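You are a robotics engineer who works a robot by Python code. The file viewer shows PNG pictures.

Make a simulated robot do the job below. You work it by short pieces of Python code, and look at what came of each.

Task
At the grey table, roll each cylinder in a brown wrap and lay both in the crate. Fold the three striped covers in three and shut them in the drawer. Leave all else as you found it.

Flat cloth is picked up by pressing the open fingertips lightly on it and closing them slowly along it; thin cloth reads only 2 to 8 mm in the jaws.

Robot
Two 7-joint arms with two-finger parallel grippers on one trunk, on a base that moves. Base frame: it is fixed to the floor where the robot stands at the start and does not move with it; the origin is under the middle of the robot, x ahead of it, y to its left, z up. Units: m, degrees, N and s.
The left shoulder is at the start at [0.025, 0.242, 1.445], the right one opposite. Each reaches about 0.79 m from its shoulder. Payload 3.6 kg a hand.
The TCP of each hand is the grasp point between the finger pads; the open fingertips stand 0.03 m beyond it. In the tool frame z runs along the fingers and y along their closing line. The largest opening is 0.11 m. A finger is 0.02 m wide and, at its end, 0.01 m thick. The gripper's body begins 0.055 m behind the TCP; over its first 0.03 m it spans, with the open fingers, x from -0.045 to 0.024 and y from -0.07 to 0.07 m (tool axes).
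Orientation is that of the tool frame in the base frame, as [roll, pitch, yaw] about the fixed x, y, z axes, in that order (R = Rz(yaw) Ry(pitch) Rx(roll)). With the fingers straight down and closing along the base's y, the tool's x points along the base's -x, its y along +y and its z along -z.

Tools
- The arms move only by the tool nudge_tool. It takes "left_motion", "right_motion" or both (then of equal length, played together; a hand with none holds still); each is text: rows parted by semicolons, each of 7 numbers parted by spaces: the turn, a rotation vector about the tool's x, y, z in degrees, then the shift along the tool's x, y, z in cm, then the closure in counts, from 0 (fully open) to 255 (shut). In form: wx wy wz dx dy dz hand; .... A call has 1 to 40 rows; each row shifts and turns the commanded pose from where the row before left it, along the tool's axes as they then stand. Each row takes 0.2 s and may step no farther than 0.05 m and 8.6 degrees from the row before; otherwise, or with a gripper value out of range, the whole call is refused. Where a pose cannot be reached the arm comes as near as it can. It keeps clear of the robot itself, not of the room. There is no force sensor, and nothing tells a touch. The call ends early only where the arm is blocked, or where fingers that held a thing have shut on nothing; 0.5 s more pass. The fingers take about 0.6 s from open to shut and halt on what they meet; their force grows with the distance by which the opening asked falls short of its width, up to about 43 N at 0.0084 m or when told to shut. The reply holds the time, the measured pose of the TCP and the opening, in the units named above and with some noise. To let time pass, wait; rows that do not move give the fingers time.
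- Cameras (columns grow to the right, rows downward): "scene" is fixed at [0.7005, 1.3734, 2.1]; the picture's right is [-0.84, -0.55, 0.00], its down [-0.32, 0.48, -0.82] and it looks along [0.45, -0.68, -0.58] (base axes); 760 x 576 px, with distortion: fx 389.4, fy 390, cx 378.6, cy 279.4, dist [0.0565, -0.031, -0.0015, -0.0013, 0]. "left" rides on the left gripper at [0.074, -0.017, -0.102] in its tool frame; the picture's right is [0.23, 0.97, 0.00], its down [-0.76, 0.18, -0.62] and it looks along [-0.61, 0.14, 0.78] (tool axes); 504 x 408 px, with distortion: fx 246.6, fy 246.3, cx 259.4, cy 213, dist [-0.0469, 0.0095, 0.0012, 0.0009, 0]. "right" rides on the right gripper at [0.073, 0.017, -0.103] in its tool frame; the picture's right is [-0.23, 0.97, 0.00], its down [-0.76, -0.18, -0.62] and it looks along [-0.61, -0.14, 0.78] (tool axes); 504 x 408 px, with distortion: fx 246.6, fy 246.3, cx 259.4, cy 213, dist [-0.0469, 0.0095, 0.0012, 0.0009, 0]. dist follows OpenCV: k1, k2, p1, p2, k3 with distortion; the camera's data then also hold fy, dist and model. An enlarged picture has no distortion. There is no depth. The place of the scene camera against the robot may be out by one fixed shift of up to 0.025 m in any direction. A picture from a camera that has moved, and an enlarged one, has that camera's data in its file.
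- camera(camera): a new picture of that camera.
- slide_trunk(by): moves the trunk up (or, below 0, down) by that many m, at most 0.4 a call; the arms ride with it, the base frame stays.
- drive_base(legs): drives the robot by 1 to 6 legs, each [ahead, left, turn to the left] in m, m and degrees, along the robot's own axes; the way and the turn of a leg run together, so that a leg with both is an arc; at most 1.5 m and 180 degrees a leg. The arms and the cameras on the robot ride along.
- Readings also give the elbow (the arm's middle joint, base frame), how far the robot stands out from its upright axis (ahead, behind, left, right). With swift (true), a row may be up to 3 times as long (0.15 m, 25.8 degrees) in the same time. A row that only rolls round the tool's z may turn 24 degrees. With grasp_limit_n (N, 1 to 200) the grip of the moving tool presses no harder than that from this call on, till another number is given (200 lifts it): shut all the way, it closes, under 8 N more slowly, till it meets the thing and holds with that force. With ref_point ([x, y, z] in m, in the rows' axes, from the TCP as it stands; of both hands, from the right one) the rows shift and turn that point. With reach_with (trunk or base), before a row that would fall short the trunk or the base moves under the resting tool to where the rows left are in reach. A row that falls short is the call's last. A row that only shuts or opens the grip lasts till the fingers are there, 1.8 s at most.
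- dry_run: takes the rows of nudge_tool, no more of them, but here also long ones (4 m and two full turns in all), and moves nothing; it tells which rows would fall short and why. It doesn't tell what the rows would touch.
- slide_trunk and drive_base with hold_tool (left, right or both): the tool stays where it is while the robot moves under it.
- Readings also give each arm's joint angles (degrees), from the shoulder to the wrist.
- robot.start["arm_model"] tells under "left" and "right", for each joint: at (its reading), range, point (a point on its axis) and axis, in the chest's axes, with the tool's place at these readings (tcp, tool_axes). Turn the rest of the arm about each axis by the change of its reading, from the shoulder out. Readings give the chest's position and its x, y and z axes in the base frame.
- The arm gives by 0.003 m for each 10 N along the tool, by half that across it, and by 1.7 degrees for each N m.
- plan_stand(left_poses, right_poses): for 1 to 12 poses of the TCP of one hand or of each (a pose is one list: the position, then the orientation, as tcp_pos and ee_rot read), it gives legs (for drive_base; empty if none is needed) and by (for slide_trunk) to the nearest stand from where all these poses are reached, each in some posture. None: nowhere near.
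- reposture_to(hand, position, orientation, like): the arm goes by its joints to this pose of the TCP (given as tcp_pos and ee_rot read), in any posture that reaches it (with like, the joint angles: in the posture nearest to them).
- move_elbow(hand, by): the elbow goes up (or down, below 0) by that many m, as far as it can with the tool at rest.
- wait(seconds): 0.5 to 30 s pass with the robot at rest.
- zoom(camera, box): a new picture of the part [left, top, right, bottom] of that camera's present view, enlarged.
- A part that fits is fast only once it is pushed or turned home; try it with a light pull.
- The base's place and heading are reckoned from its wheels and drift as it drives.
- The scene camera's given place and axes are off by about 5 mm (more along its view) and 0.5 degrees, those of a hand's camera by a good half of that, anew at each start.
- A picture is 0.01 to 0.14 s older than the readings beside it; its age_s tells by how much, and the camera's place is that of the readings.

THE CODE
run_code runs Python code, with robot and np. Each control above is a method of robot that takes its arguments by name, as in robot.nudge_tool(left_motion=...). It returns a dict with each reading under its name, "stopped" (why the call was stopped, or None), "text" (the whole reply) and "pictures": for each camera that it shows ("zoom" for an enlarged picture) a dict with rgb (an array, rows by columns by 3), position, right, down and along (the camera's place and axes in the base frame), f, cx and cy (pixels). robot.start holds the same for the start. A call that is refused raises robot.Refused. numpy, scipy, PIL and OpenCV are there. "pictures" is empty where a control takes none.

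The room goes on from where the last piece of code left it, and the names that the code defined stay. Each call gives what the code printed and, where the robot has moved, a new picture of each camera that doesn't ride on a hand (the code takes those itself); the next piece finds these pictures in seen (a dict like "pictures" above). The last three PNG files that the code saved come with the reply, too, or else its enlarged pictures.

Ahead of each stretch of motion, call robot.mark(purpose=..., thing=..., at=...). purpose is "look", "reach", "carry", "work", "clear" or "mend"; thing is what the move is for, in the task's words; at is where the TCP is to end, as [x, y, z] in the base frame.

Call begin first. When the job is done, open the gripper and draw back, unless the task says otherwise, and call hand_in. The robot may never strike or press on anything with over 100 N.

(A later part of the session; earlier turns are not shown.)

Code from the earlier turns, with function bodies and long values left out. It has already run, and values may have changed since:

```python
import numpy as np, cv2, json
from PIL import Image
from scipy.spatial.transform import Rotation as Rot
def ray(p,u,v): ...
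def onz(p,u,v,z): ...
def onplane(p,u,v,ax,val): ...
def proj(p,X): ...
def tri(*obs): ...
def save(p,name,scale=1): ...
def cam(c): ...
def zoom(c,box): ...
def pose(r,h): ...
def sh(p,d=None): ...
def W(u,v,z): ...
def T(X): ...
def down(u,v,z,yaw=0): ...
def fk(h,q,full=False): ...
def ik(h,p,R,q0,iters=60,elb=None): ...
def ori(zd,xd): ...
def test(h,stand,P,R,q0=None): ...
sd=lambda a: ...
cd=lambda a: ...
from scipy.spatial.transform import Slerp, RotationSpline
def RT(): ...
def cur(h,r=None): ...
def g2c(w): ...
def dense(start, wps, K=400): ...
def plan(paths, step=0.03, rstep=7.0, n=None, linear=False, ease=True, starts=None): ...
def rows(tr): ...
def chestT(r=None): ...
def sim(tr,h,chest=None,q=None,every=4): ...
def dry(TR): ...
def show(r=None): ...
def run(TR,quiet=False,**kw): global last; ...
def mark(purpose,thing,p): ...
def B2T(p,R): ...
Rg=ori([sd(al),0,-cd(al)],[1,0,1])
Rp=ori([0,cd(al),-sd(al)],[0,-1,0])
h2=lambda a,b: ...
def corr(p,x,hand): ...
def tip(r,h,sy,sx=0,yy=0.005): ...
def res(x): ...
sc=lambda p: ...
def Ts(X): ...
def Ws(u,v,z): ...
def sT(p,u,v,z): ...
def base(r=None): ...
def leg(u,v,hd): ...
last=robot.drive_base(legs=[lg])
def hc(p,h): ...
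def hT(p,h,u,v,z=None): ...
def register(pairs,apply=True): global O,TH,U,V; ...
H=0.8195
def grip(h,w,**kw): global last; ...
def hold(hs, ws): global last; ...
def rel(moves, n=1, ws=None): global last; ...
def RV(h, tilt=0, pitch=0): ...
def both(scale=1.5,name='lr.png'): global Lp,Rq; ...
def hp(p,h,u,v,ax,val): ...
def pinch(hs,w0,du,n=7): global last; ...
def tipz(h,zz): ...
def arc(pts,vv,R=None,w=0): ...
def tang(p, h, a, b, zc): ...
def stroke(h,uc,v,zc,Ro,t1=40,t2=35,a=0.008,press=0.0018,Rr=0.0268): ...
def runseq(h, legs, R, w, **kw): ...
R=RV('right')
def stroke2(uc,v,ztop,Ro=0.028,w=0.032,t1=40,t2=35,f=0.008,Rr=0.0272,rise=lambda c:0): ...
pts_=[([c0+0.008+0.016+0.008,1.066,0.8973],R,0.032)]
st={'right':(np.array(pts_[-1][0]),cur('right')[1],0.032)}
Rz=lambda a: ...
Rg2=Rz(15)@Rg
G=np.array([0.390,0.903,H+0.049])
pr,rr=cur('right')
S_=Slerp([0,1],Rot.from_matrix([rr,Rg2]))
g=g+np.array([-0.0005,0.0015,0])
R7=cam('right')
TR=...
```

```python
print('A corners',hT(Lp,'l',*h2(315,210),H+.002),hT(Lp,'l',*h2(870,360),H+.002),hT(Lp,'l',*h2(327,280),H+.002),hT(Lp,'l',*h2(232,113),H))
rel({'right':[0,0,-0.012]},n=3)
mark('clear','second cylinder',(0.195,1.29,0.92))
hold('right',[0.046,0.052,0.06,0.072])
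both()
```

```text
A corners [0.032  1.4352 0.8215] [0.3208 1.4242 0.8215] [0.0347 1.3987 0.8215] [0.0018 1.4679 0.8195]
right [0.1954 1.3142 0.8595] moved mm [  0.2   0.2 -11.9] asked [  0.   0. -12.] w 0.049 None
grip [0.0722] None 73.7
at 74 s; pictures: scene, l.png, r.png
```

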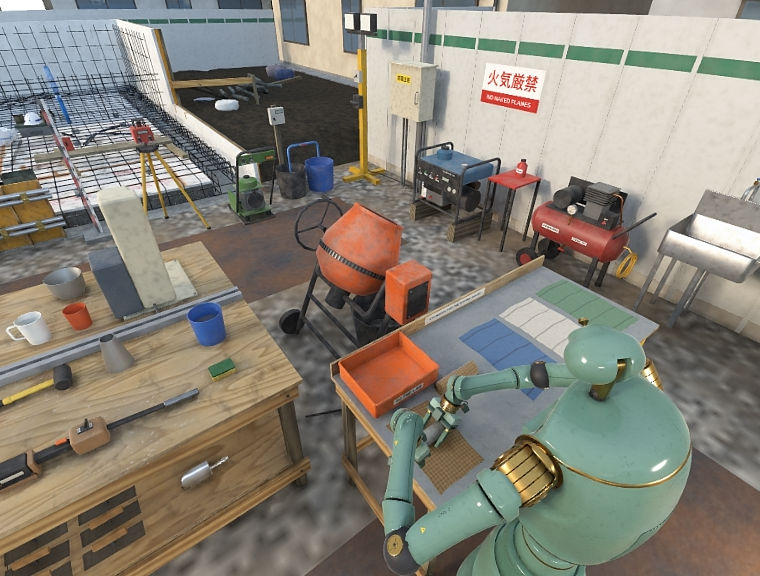

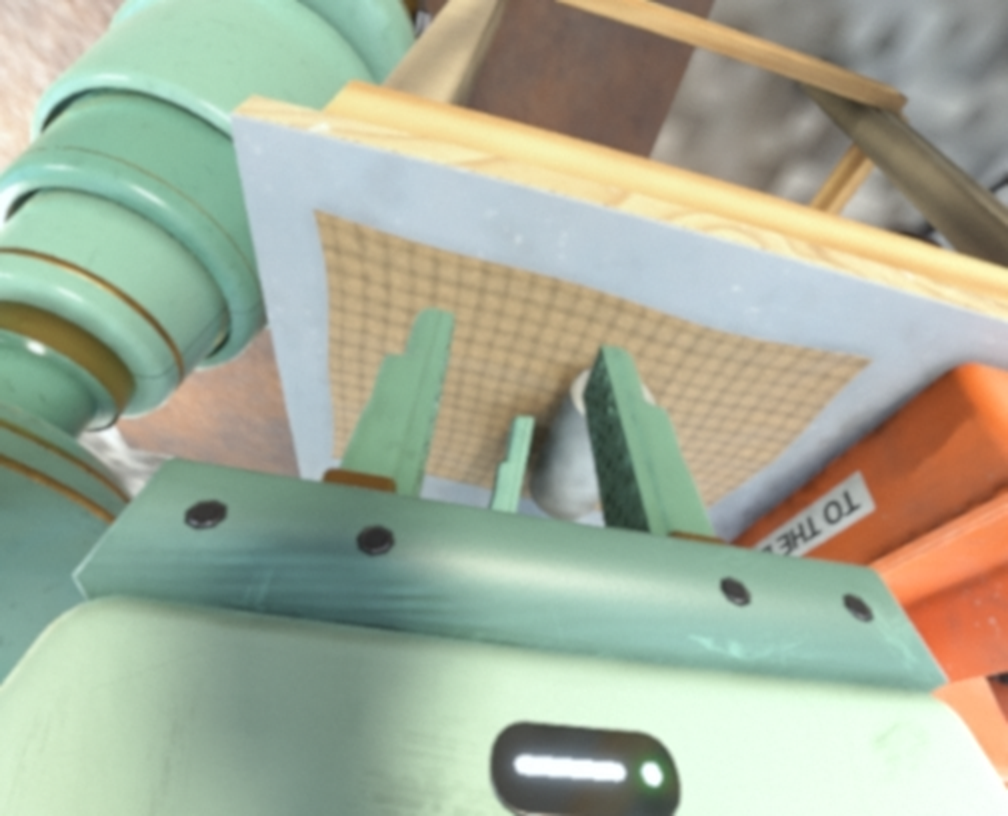

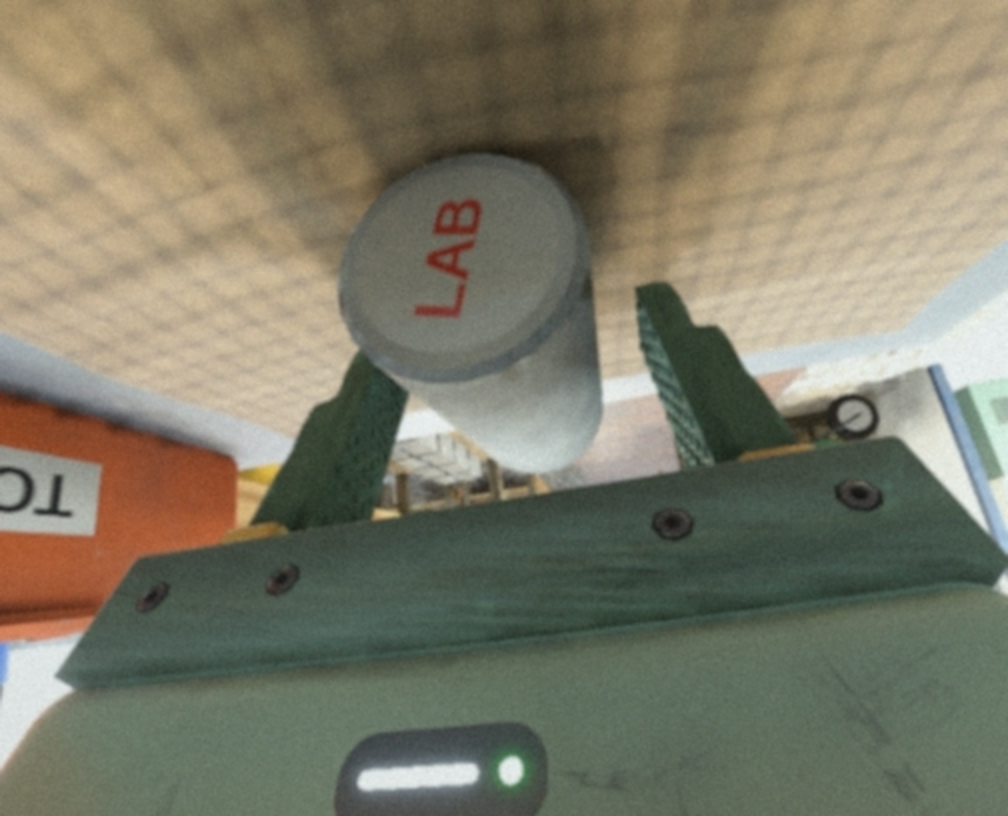

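```python
pr,rr=cur('right');pl,rl=cur('left')
tl=np.array([0.066,1.408,0.868]);tr_=np.array([0.063,1.248,0.865])
TR=plan({'right':[(pr+[0,-0.022,0.06],RV('right',30),0.072),(tr_+[0.04,0,0.05],RV('right',10),0.05),(tr_,RV('right',0),0.042)],
         'left':[(pl+[-0.01,-0.005,-0.01],RV('left',10),0.043),(tl+[0.015,0.015,0.035],RV('left',3),0.042),(tl,RV('left',0),0.042)]},step=0.025)
for h in TR:sim(TR[h],h)
t2={h:TR[h]+plan({h:[(TR[h][-1][0]+[0,0,-0.014],RV(h),0),(TR[h][-1][0]+[-0.025,0,-0.008],RV(h),0),(TR[h][-1][0]+[0,0,0.04],RV(h),0)]},n=8,starts={h:TR[h][-1]})[h][1:] for h in TR}
dry(t2)
```

```text
right 0 [0.195 1.315 0.86 ] [ 54.   3. -75.  76.  81. -68. -10.] 0.0 0.0 elb [0.06 0.95 1.04]
  right 4 [0.194 1.288 0.92 ] [ 62.   7. -76.  87.  88. -82.   5.] 0.0 0.0 elb [0.08 0.93 1.07]
  right 8 [0.109 1.248 0.916] [ 68.   9. -88. 104.  92. -99.  33.] 0.0 0.0 elb [0.1  0.92 1.1 ]
  right 12 [0.063 1.248 0.865] [  66.    1.  -98.  100.   92. -106.   44.] 0.0 0.0 elb [0.09 0.96 1.08]
  left 0 [0.13  1.46  0.946] [  24.   60.  -29.  126.  108. -112.   -6.] 0.0 0.0 elb [-0.08  1.69  1.09]
  left 4 [0.118 1.454 0.934] [  30.   64.  -40.  128.  102. -106.   -3.] 0.0 0.0 elb [-0.08  1.7   1.11]
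  left 8 [0.083 1.425 0.906] [  35.   61.  -55.  134.   93. -109.   10.] 0.0 0.0 elb [-0.06  1.69  1.1 ]
  left 12 [0.066 1.408 0.868] [  37.   56.  -67.  132.   84. -108.   15.] 0.0 0.0 elb [-0.05  1.67  1.08]
DRY every row is in reach
at 74 s; pictures: scene
```

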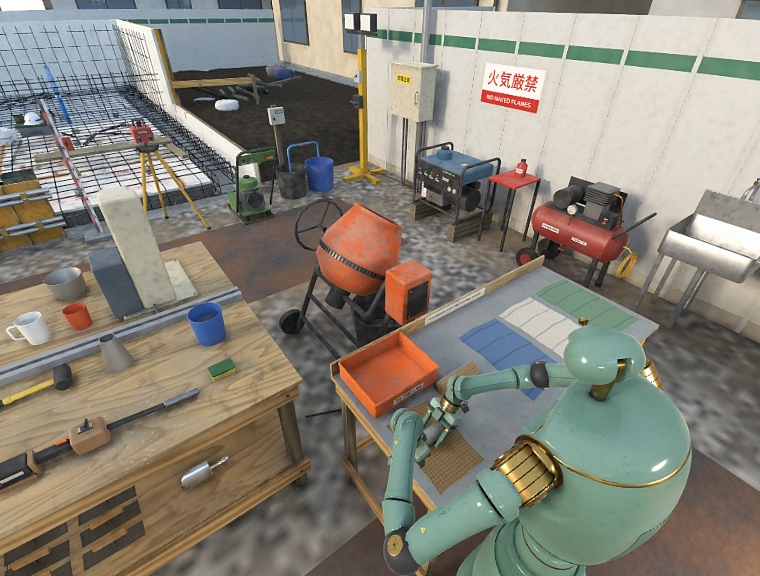

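```python
mark('reach','second brown wrap',(0.065,1.33,0.852))
run(TR);both()
def overlay(p,h,ptsT,name,scale=2):
    im=cv2.resize(np.asarray(p['rgb']),None,fx=scale,fy=scale,interpolation=cv2.INTER_CUBIC)
    for q in proj(hc(p,h),[W(*x) for x in ptsT]): cv2.circle(im,tuple(((q+0.5)*scale-0.5).round().astype(int)),3,(255,0,0),-1)
    Image.fromarray(im).save(name)
for h,p,k in(('left',Lp,'l'),('right',Rq,'r')):
    c=cur(h)[0];overlay(p,k,[(c[0]+a,c[1]+b,H+0.002) for a in(-0.031,-0.021,0.021,0.031) for b in(-0.01,0.01)],k+'.png')
```

```text
right err mm [0.4 0.  0. ] deg [-0.2  0.1 -0.1]
left err mm [-0.4  0.7 -0.7] deg [-0.1 -0.2  0.3]
left [0.0656 1.4087 0.8673] z [ 0.003 -0.002 -1.   ] x [-0.005  1.    -0.002] w 0.0437 q [17.3, 48.4, -43.4, 132.1, 85.9, -124.0, 13.4] elb [-0.097  1.648  1.029]
right [0.0634 1.248  0.865 ] z [-0.002 -0.003 -1.   ] x [-0.002 -1.     0.003] w 0.0412 q [67.1, 1.1, -99.3, 100.0, 93.0, -104.5, 43.8] elb [0.093 0.962 1.089]
t 76.6 stopped None ["left joints allow a turn about the tool's z of: [180.0, -160.0]", "right joints allow a turn about the tool's z of: [130.0, -210.0]"] chest [-0.193  1.188  1.245]
at 77 s; pictures: scene, l.png, r.png
```

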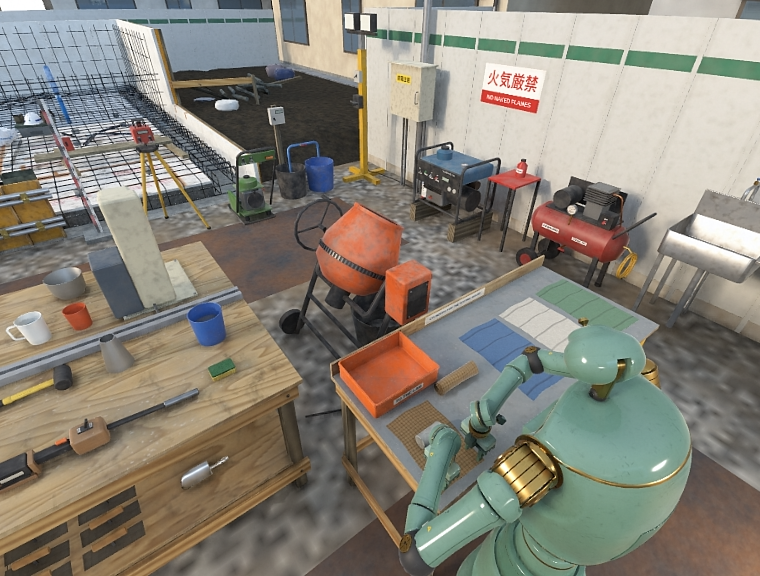

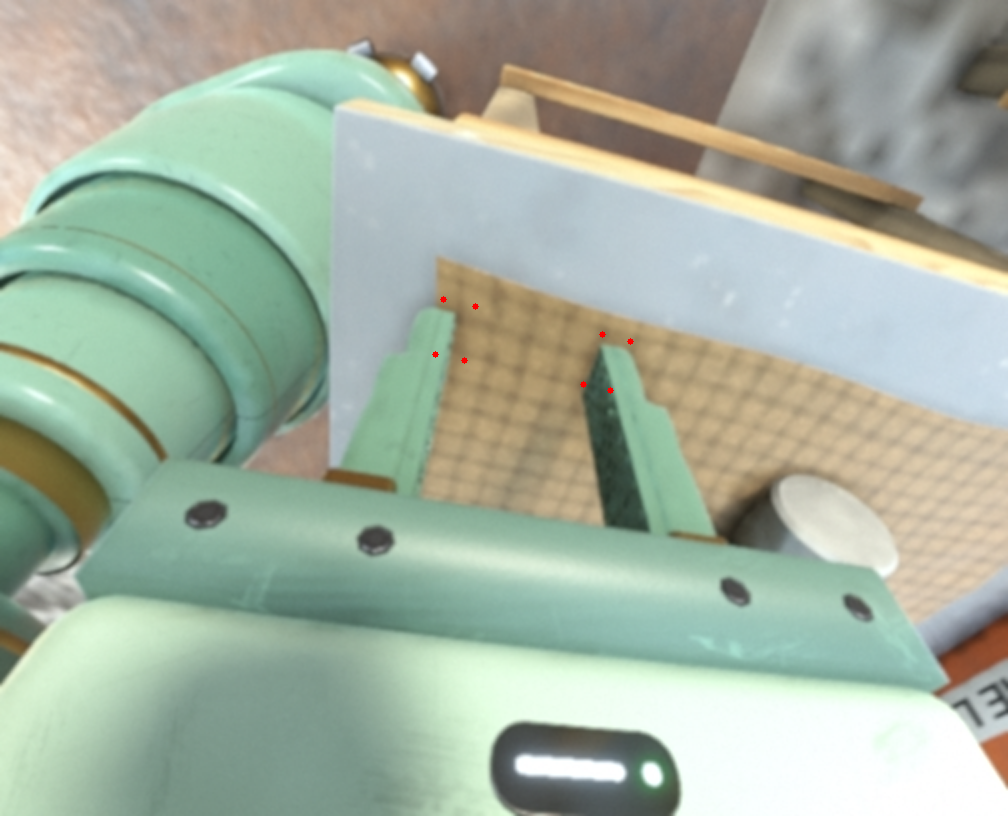

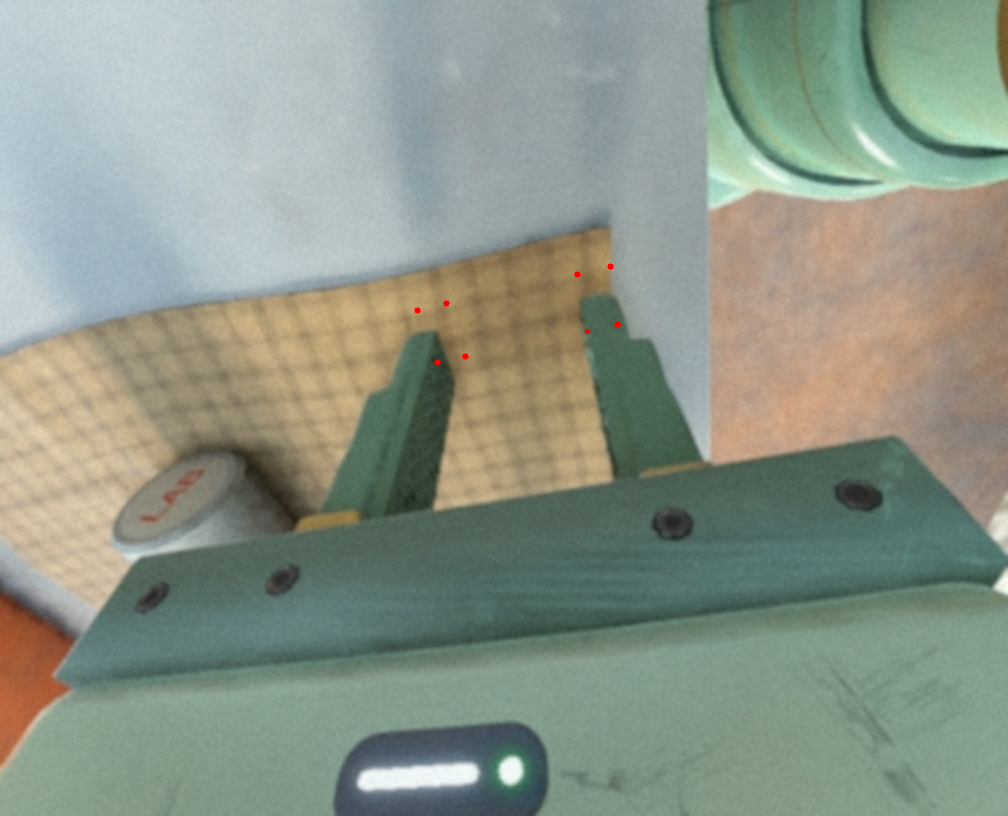

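```python
pl,_=cur('left');pr,_=cur('right')
rel({'left':[0,0,0.8515-pl[2]],'right':[-0.001,0,0.8490-pr[2]]},n=3)
```

```text
left [0.0661 1.4082 0.8533] moved mm [  0.5  -0.5 -14. ] asked [  0.    0.  -15.8] w 0.0406 None
right [0.0615 1.2478 0.8506] moved mm [ -2.   -0.2 -14.4] asked [ -1.   0. -16.] w 0.0412 None
at 78 s; pictures: scene
```

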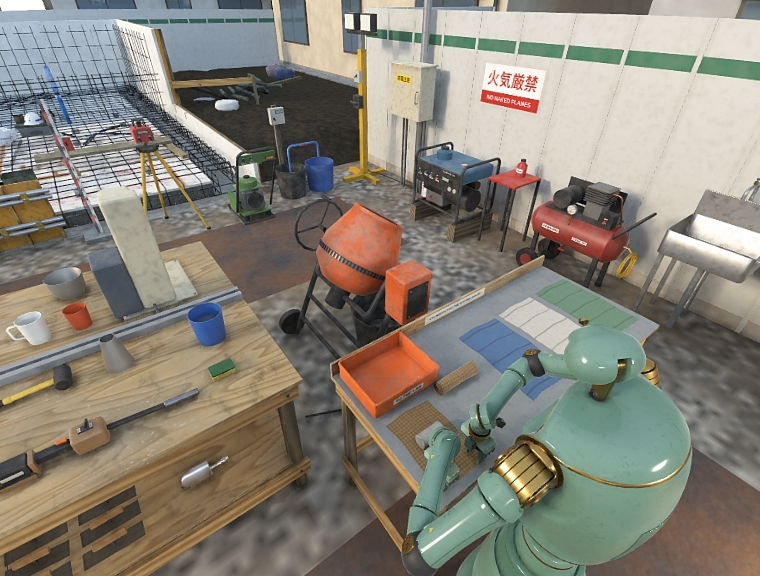

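```python
mark('work','second brown wrap',(0.064,1.33,0.852))
pinch(['left','right'],0.041,[0,0,0],n=8)
both()
```

```text
left [0.066  1.4082 0.8534] z [ 0.002  0.003 -1.   ] x [0.002 1.    0.003] w 0.0025 q [16.2, 47.4, -43.8, 130.0, 82.7, -121.9, 10.5] elb [-0.101  1.644  1.024]
right [0.0622 1.2478 0.8508] z [-0.002  0.003 -1.   ] x [ 0.003 -1.    -0.003] w 0.0022 q [64.4, 1.4, -99.0, 98.6, 90.1, -103.9, 41.9] elb [0.086 0.961 1.076]
t 81.4 stopped None ["left joints allow a turn about the tool's z of: [180.0, -160.0]", "right joints allow a turn about the tool's z of: [130.0, -210.0]"] chest [-0.193  1.188  1.244]
at 81 s; pictures: scene, l.png, r.png
```

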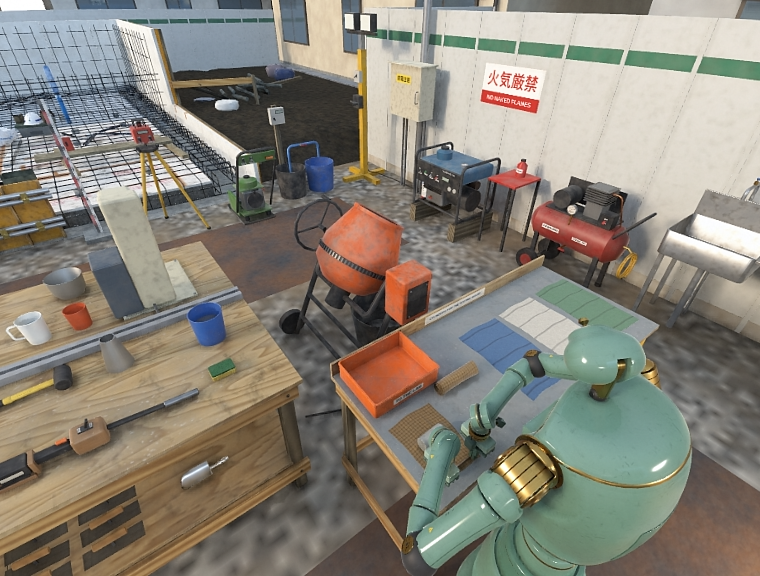

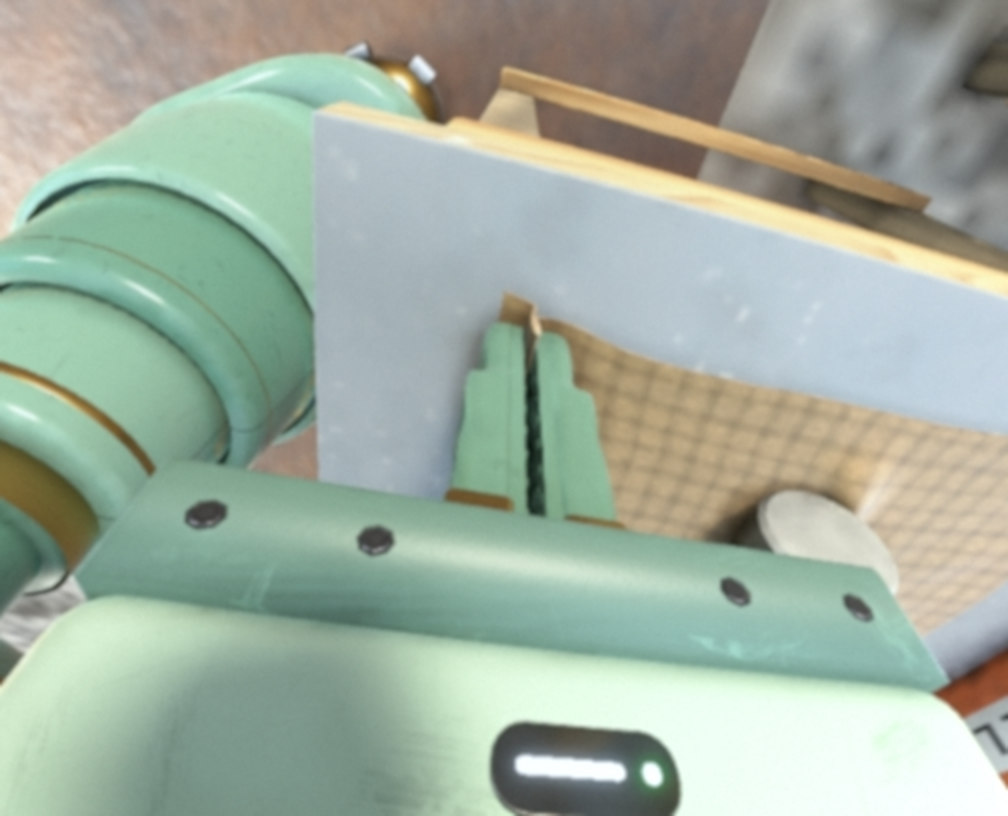

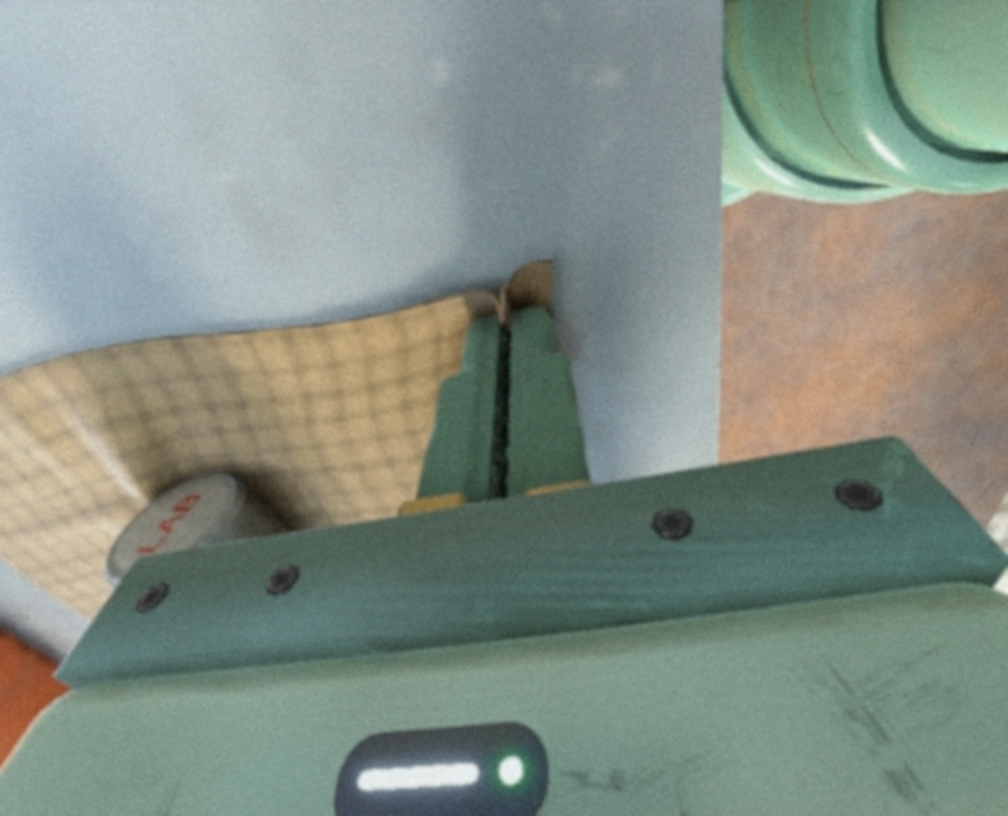

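```python
print('cyl',hT(Lp,'l',*h2(827,540),H+0.026),hT(Rq,'r',*h2(170,527),H+0.026))
ZC_={'left':0.8534,'right':0.8507}
vv={'left':1.408,'right':1.248}
st={h:(cur(h)[0]-[0,0,0.0018],cur(h)[1],0) for h in vv}
TR=plan({'left':[([0.063,1.408,tipz('left',0.006)],RV('left'),0),([0.042,1.408,tipz('left',0.009)],RV('left'),0)],
 'right':[([0.060,1.248,tipz('right',0.006)],RV('right'),0),([0.039,1.248,tipz('right',0.009)],RV('right'),0)]},step=0.005,starts=st)
print(len(TR['left']))
run(TR);both()
```

```text
cyl [0.1769 1.3797 0.8455] [0.1923 1.278  0.8455]
9
left err mm [-0.1 -0.5  0.2] deg [ 0.2 -0.1 -0.1]
right err mm [ 0.4 -0.  -0. ] deg [-0.5  0.  -0.3]
left [0.0419 1.4075 0.8606] z [ 0.002  0.003 -1.   ] x [0.002 1.    0.003] w 0.0025 q [13.2, 49.1, -43.9, 135.0, 82.2, -123.2, 14.0] elb [-0.113  1.65   1.028]
right [0.0394 1.248  0.8577] z [-0.    -0.009 -1.   ] x [-0.005 -1.     0.009] w 0.0022 q [65.2, 0.4, -101.0, 102.4, 91.3, -105.8, 48.3] elb [0.087 0.965 1.079]
t 83.3 stopped None ["left joints allow a turn about the tool's z of: [190.0, -160.0]", "right joints allow a turn about the tool's z of: [120.0, -220.0]"] chest [-0.193  1.188  1.245]
at 83 s; pictures: scene, l.png, r.png
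```

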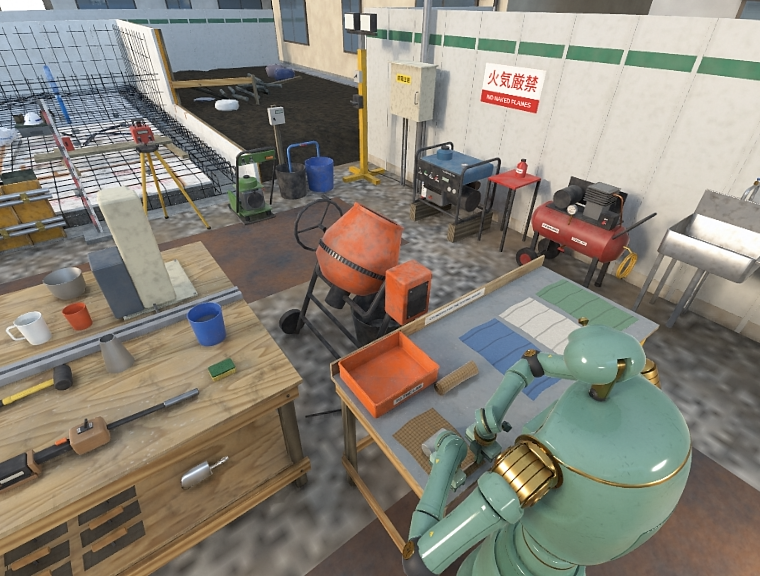

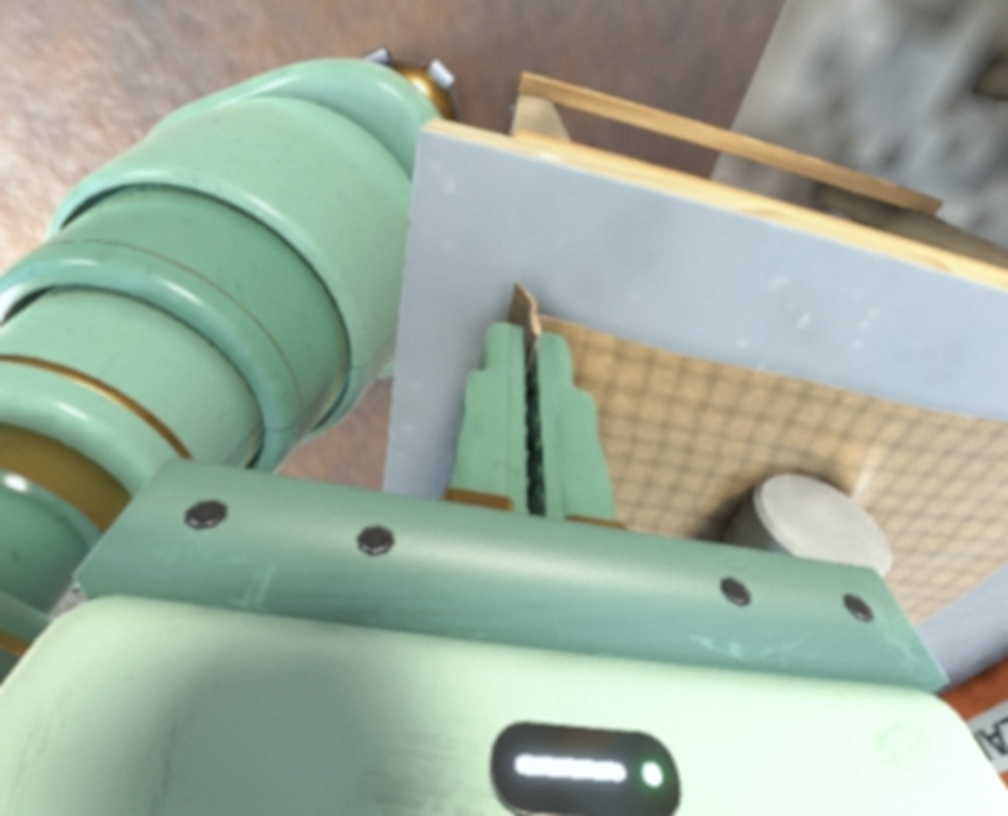

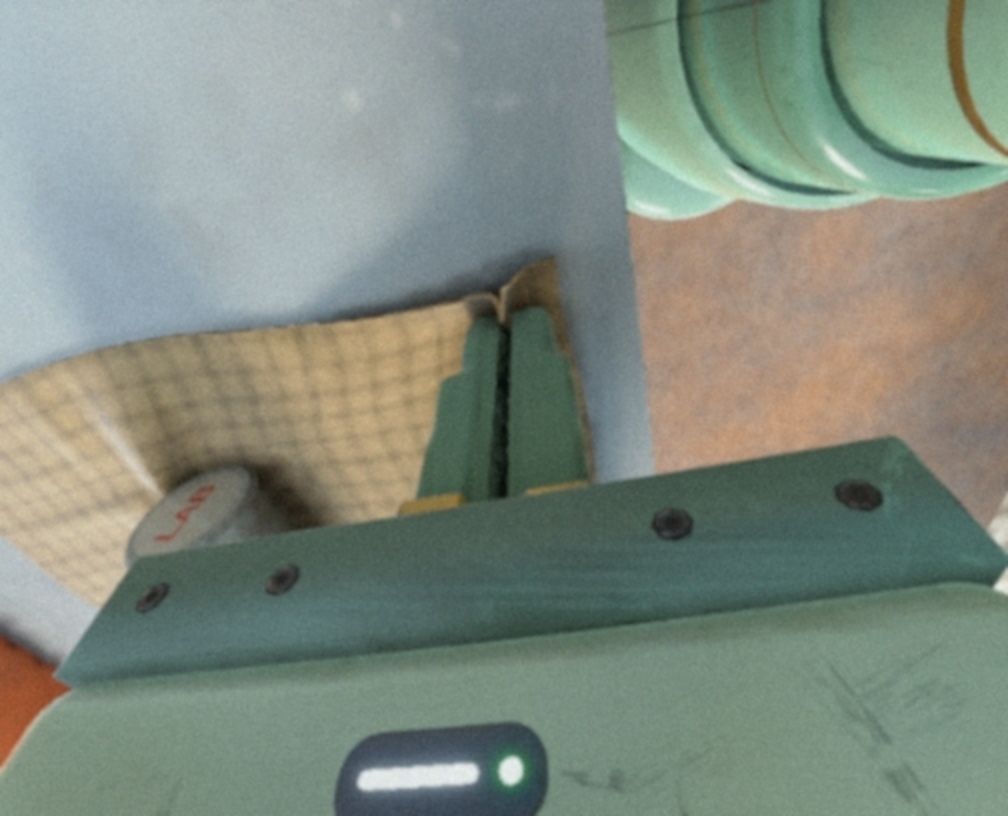

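```python
print('cyl',hT(Lp,'l',*h2(823,527),H+0.026),hT(Rq,'r',*h2(187,520),H+0.026))
Zs=zoom('scene',[380,390,480,480]);save(Zs,'z.png')
```

```text
cyl [0.1559 1.3778 0.8455] [0.1698 1.2812 0.8455]
at 83 s; pictures: z.png
```

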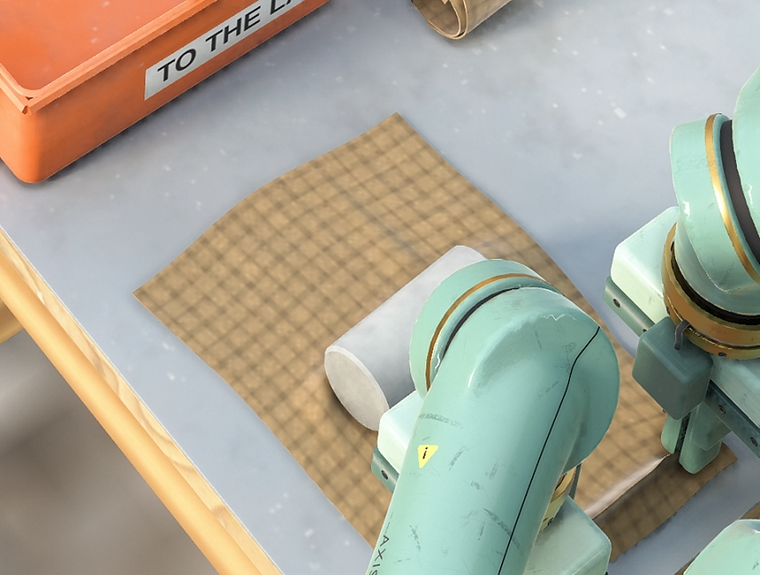

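```python
print(sT(Zs,353,389,H+0.026),sT(Zs,133,293,H+.002),sT(Zs,397,112,H+.002),sT(Zs,255,192,H+.002))
d=-0.037
A_=[(0.086,0.030),(0.101,0.056),(0.133,0.088),(0.171,0.099),(0.203,0.091),(0.222,0.074),(0.233,0.053),(0.234,0.040)]
TR=plan(arc([(a+d,b) for a,b in A_],vv),step=0.02)
r_=dry(TR)
if 'every row' in r_['text']:
    mark('work','second brown wrap',(0.197,1.33,0.89))
    run(TR);both();save(zoom('scene',[380,380,490,480]),'z.png')
```

```text
[0.1596 1.3777 0.8455] [0.285  1.4272 0.8215] [0.2871 1.2261 0.8215] [0.2948 1.3302 0.8215]
DRY every row is in reach
left err mm [-0.   1.5 -0.4] deg [-0.2  0.1  0.2]
right err mm [-0.3  0.3  0.8] deg [ 0.2 -0.3  0.2]
left [0.197  1.4095 0.891 ] z [-0.002 -0.003 -1.   ] x [-0.003  1.    -0.003] w 0.0025 q [34.7, 36.5, -39.2, 108.4, 96.7, -133.2, 4.8] elb [-0.017  1.596  1.024]
right [0.1967 1.2483 0.8895] z [ 0.005  0.004 -1.   ] x [ 0.003 -1.    -0.003] w 0.0022 q [70.0, -1.2, -87.6, 76.5, 97.0, -104.7, 19.2] elb [0.102 0.974 1.109]
t 86.5 stopped None ["left joints allow a turn about the tool's z of: [180.0, -170.0]", "right joints allow a turn about the tool's z of: [150.0, -190.0]"] chest [-0.193  1.188  1.244]
at 87 s; pictures: scene, l.png, r.png, z.png
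```

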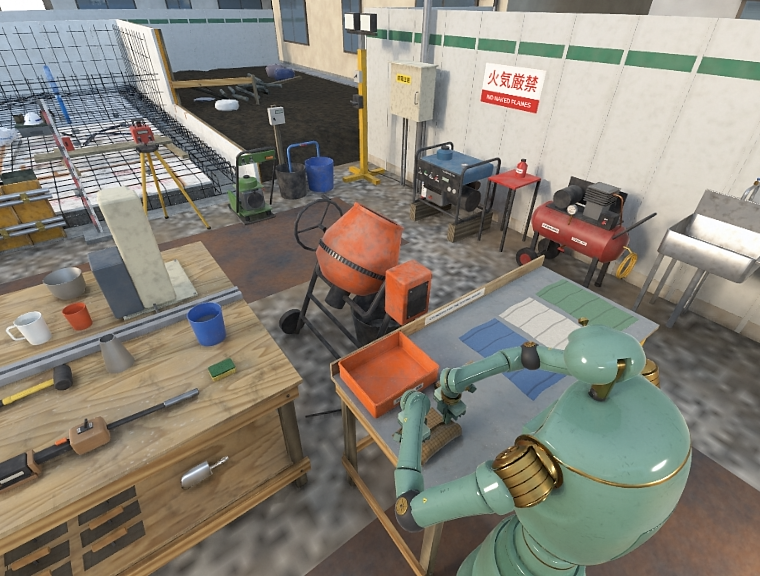

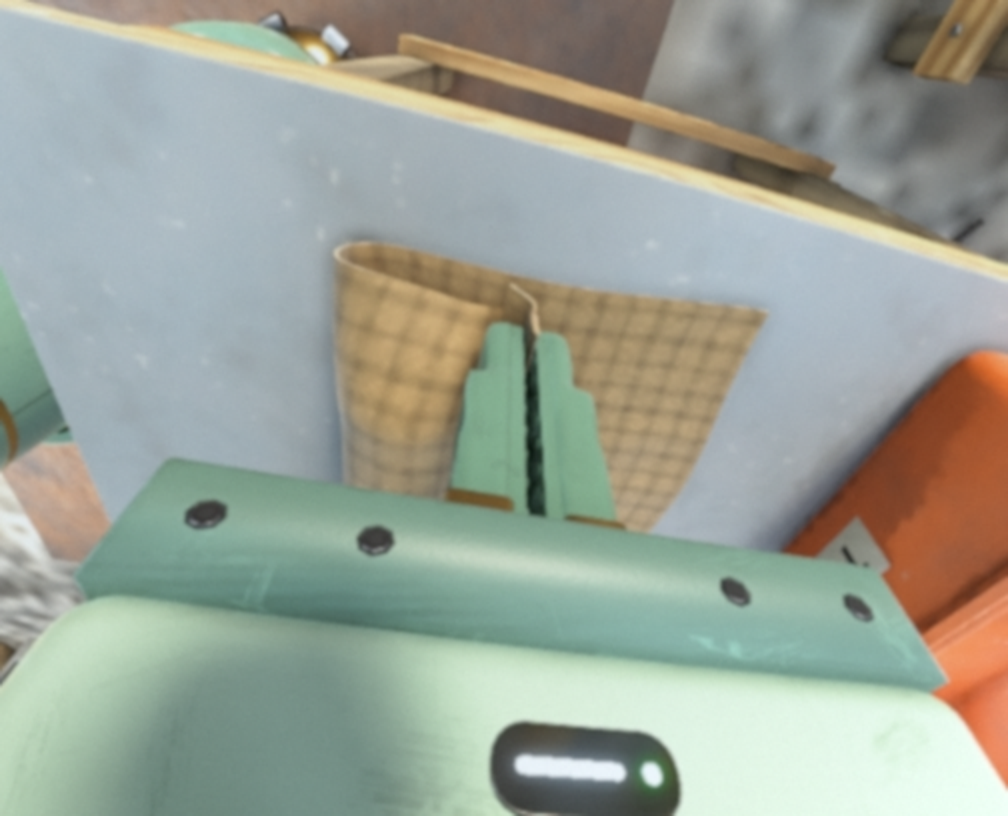

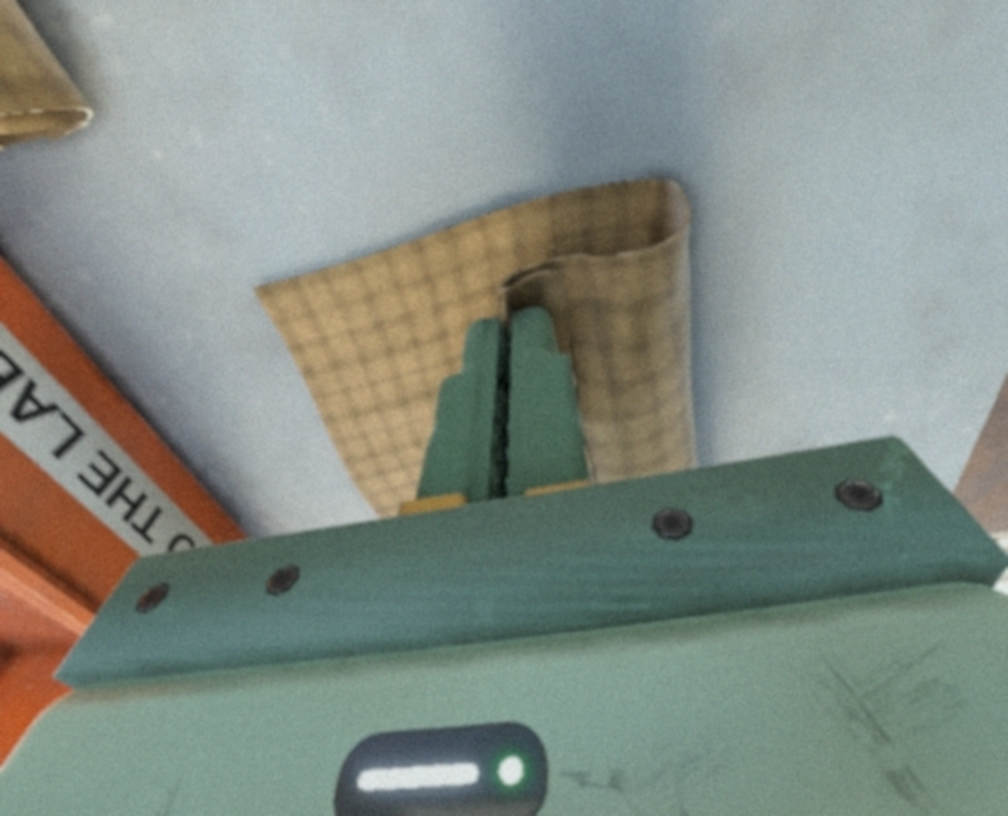

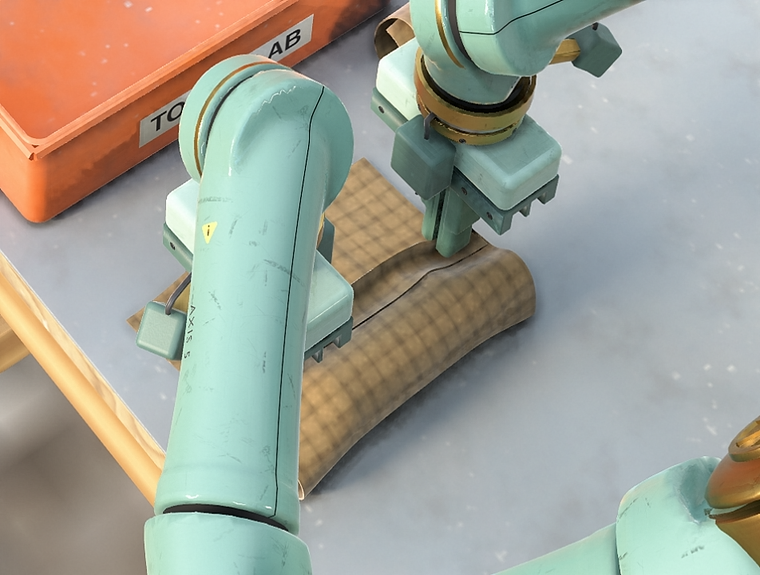

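```python
mark('clear','second brown wrap',(0.222,1.33,0.89))
rel({'left':[0.025,0,0],'right':[0.025,0,0]},n=5,ws=[0.010,0.019,0.028,0.036,0.040])
both();save(zoom('scene',[380,380,490,480]),'z.png')
```

```text
left [0.2223 1.4101 0.8906] moved mm [25.4  0.5 -0.4] asked [25.  0.  0.] w 0.0406 None
right [0.2213 1.2486 0.889 ] moved mm [24.6  0.3 -0.5] asked [25.  0.  0.] w 0.0403 None
at 89 s; pictures: scene, l.png, r.png, z.png
```

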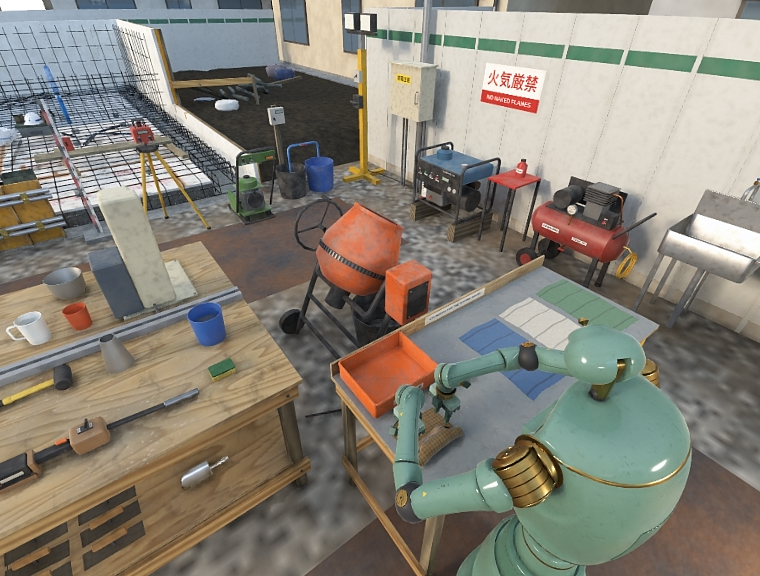

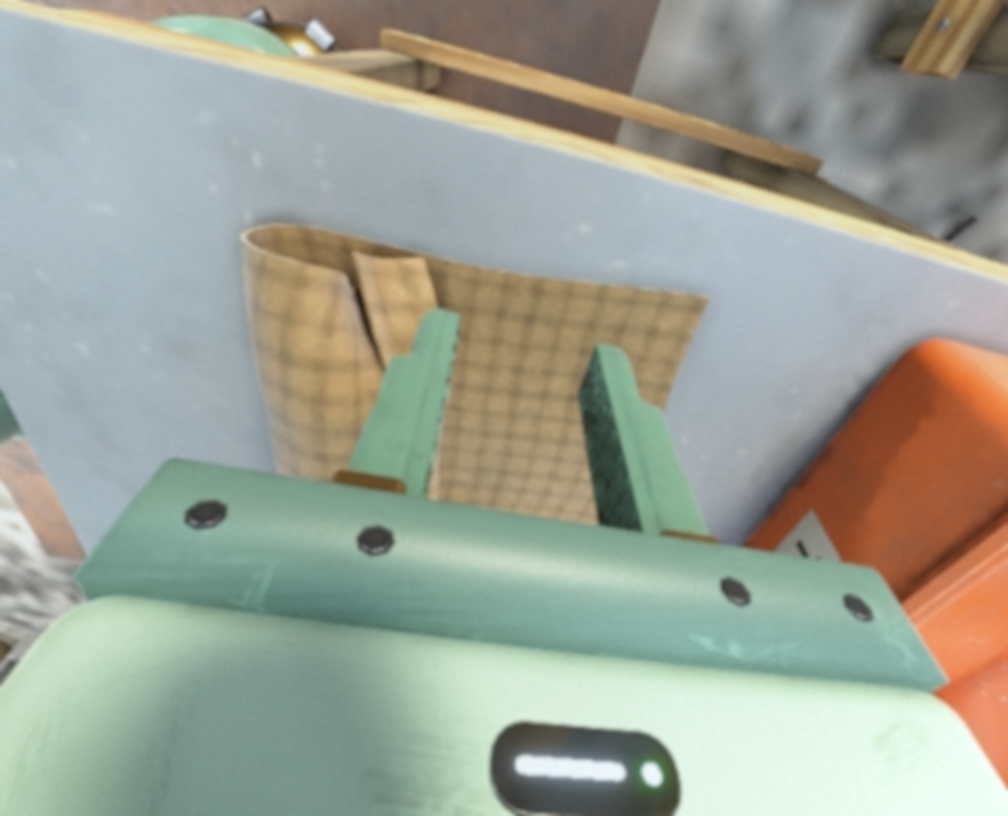

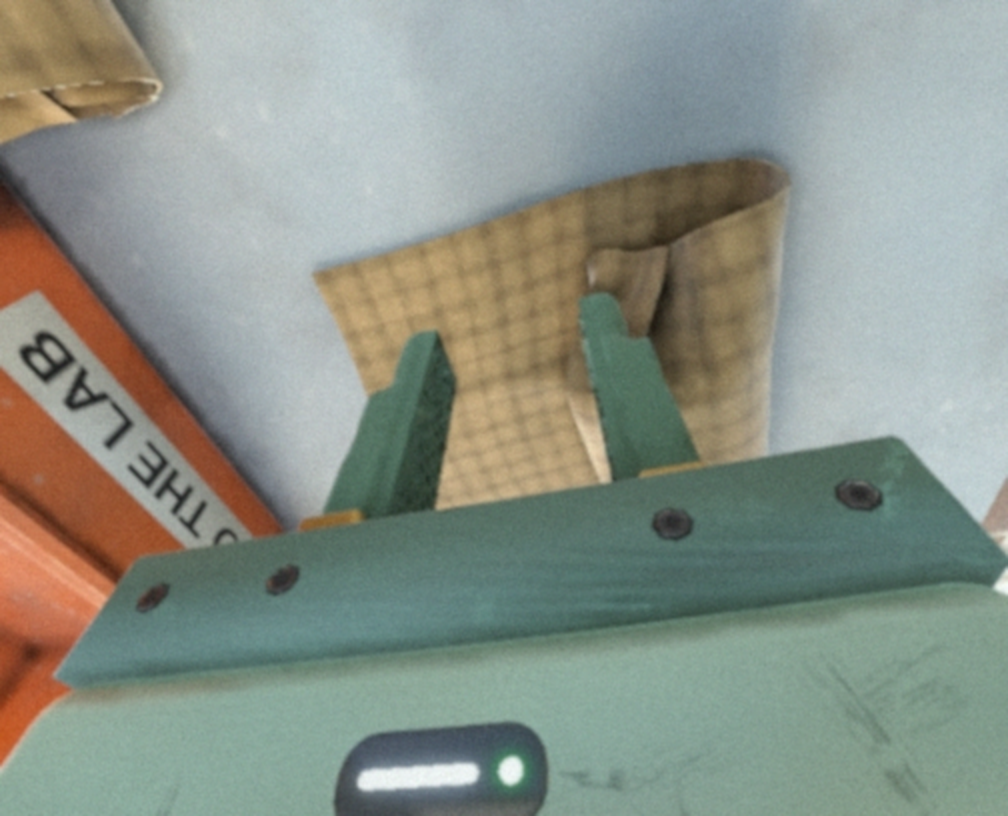

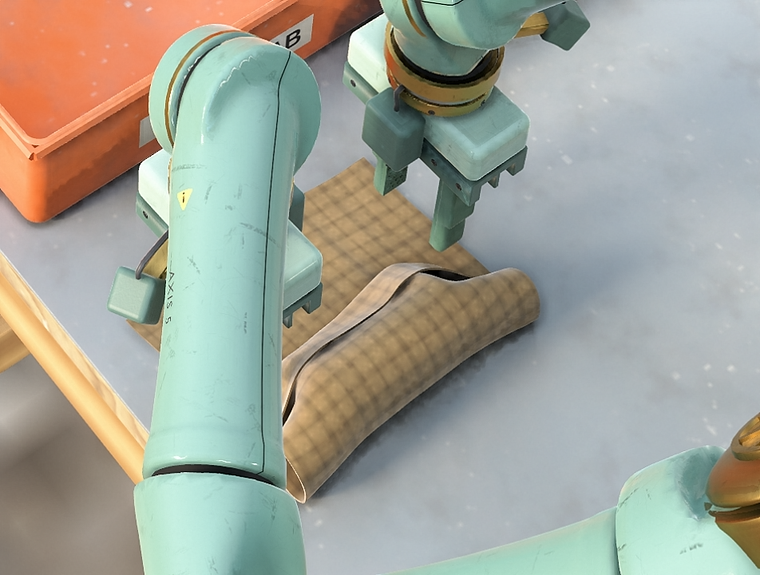

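```python
pl,_=cur('left');pr,_=cur('right')
RLv=RV('left')
TR=plan({'right':[(pr+[0.004,-0.008,0.04],RV('right',3),0.04),([0.16,1.12,0.96],RV('right',14),0.04),([0.13,1.05,0.96],RV('right',20),0.04)],
         'left':[(pl+[0.004,0.0,0.035],RLv,0.04),([0.18,1.345,tipz('left',0.08)],RLv,0.034),([0.135,1.329,tipz('left',0.072)],RLv,0.032)]},step=0.028)
dry(TR)
mark('reach','second cylinder in its wrap',(0.12,1.329,0.895))
run(TR);both();save(zoom('scene',[380,380,490,480]),'z.png')
```

```text
DRY every row is in reach
right err mm [-0.8  0.1 -0.1] deg [-0.1 -0.1 -0.1]
left err mm [ 0.2 -0.4  0. ] deg [-0.2 -0.4  0.2]
left [0.1352 1.3286 0.9234] z [ 0.007 -0.003 -1.   ] x [-0.003  1.    -0.003] w 0.0316 q [42.8, 34.3, -55.4, 122.1, 106.0, -139.6, 33.0] elb [0.013 1.581 1.036]
right [0.1292 1.0501 0.9599] z [ 0.002  0.34  -0.94 ] x [-0.002 -0.94  -0.34 ] w 0.0403 q [61.6, 49.3, -72.2, 125.6, 100.8, -91.0, 7.0] elb [0.006 0.723 1.124]
t 91.8 stopped None ["left joints allow a turn about the tool's z of: [210.0, -140.0]", "right joints allow a turn about the tool's z of: [160.0, -180.0]"] chest [-0.193  1.188  1.245]
at 92 s; pictures: scene, l.png, r.png, z.png
```

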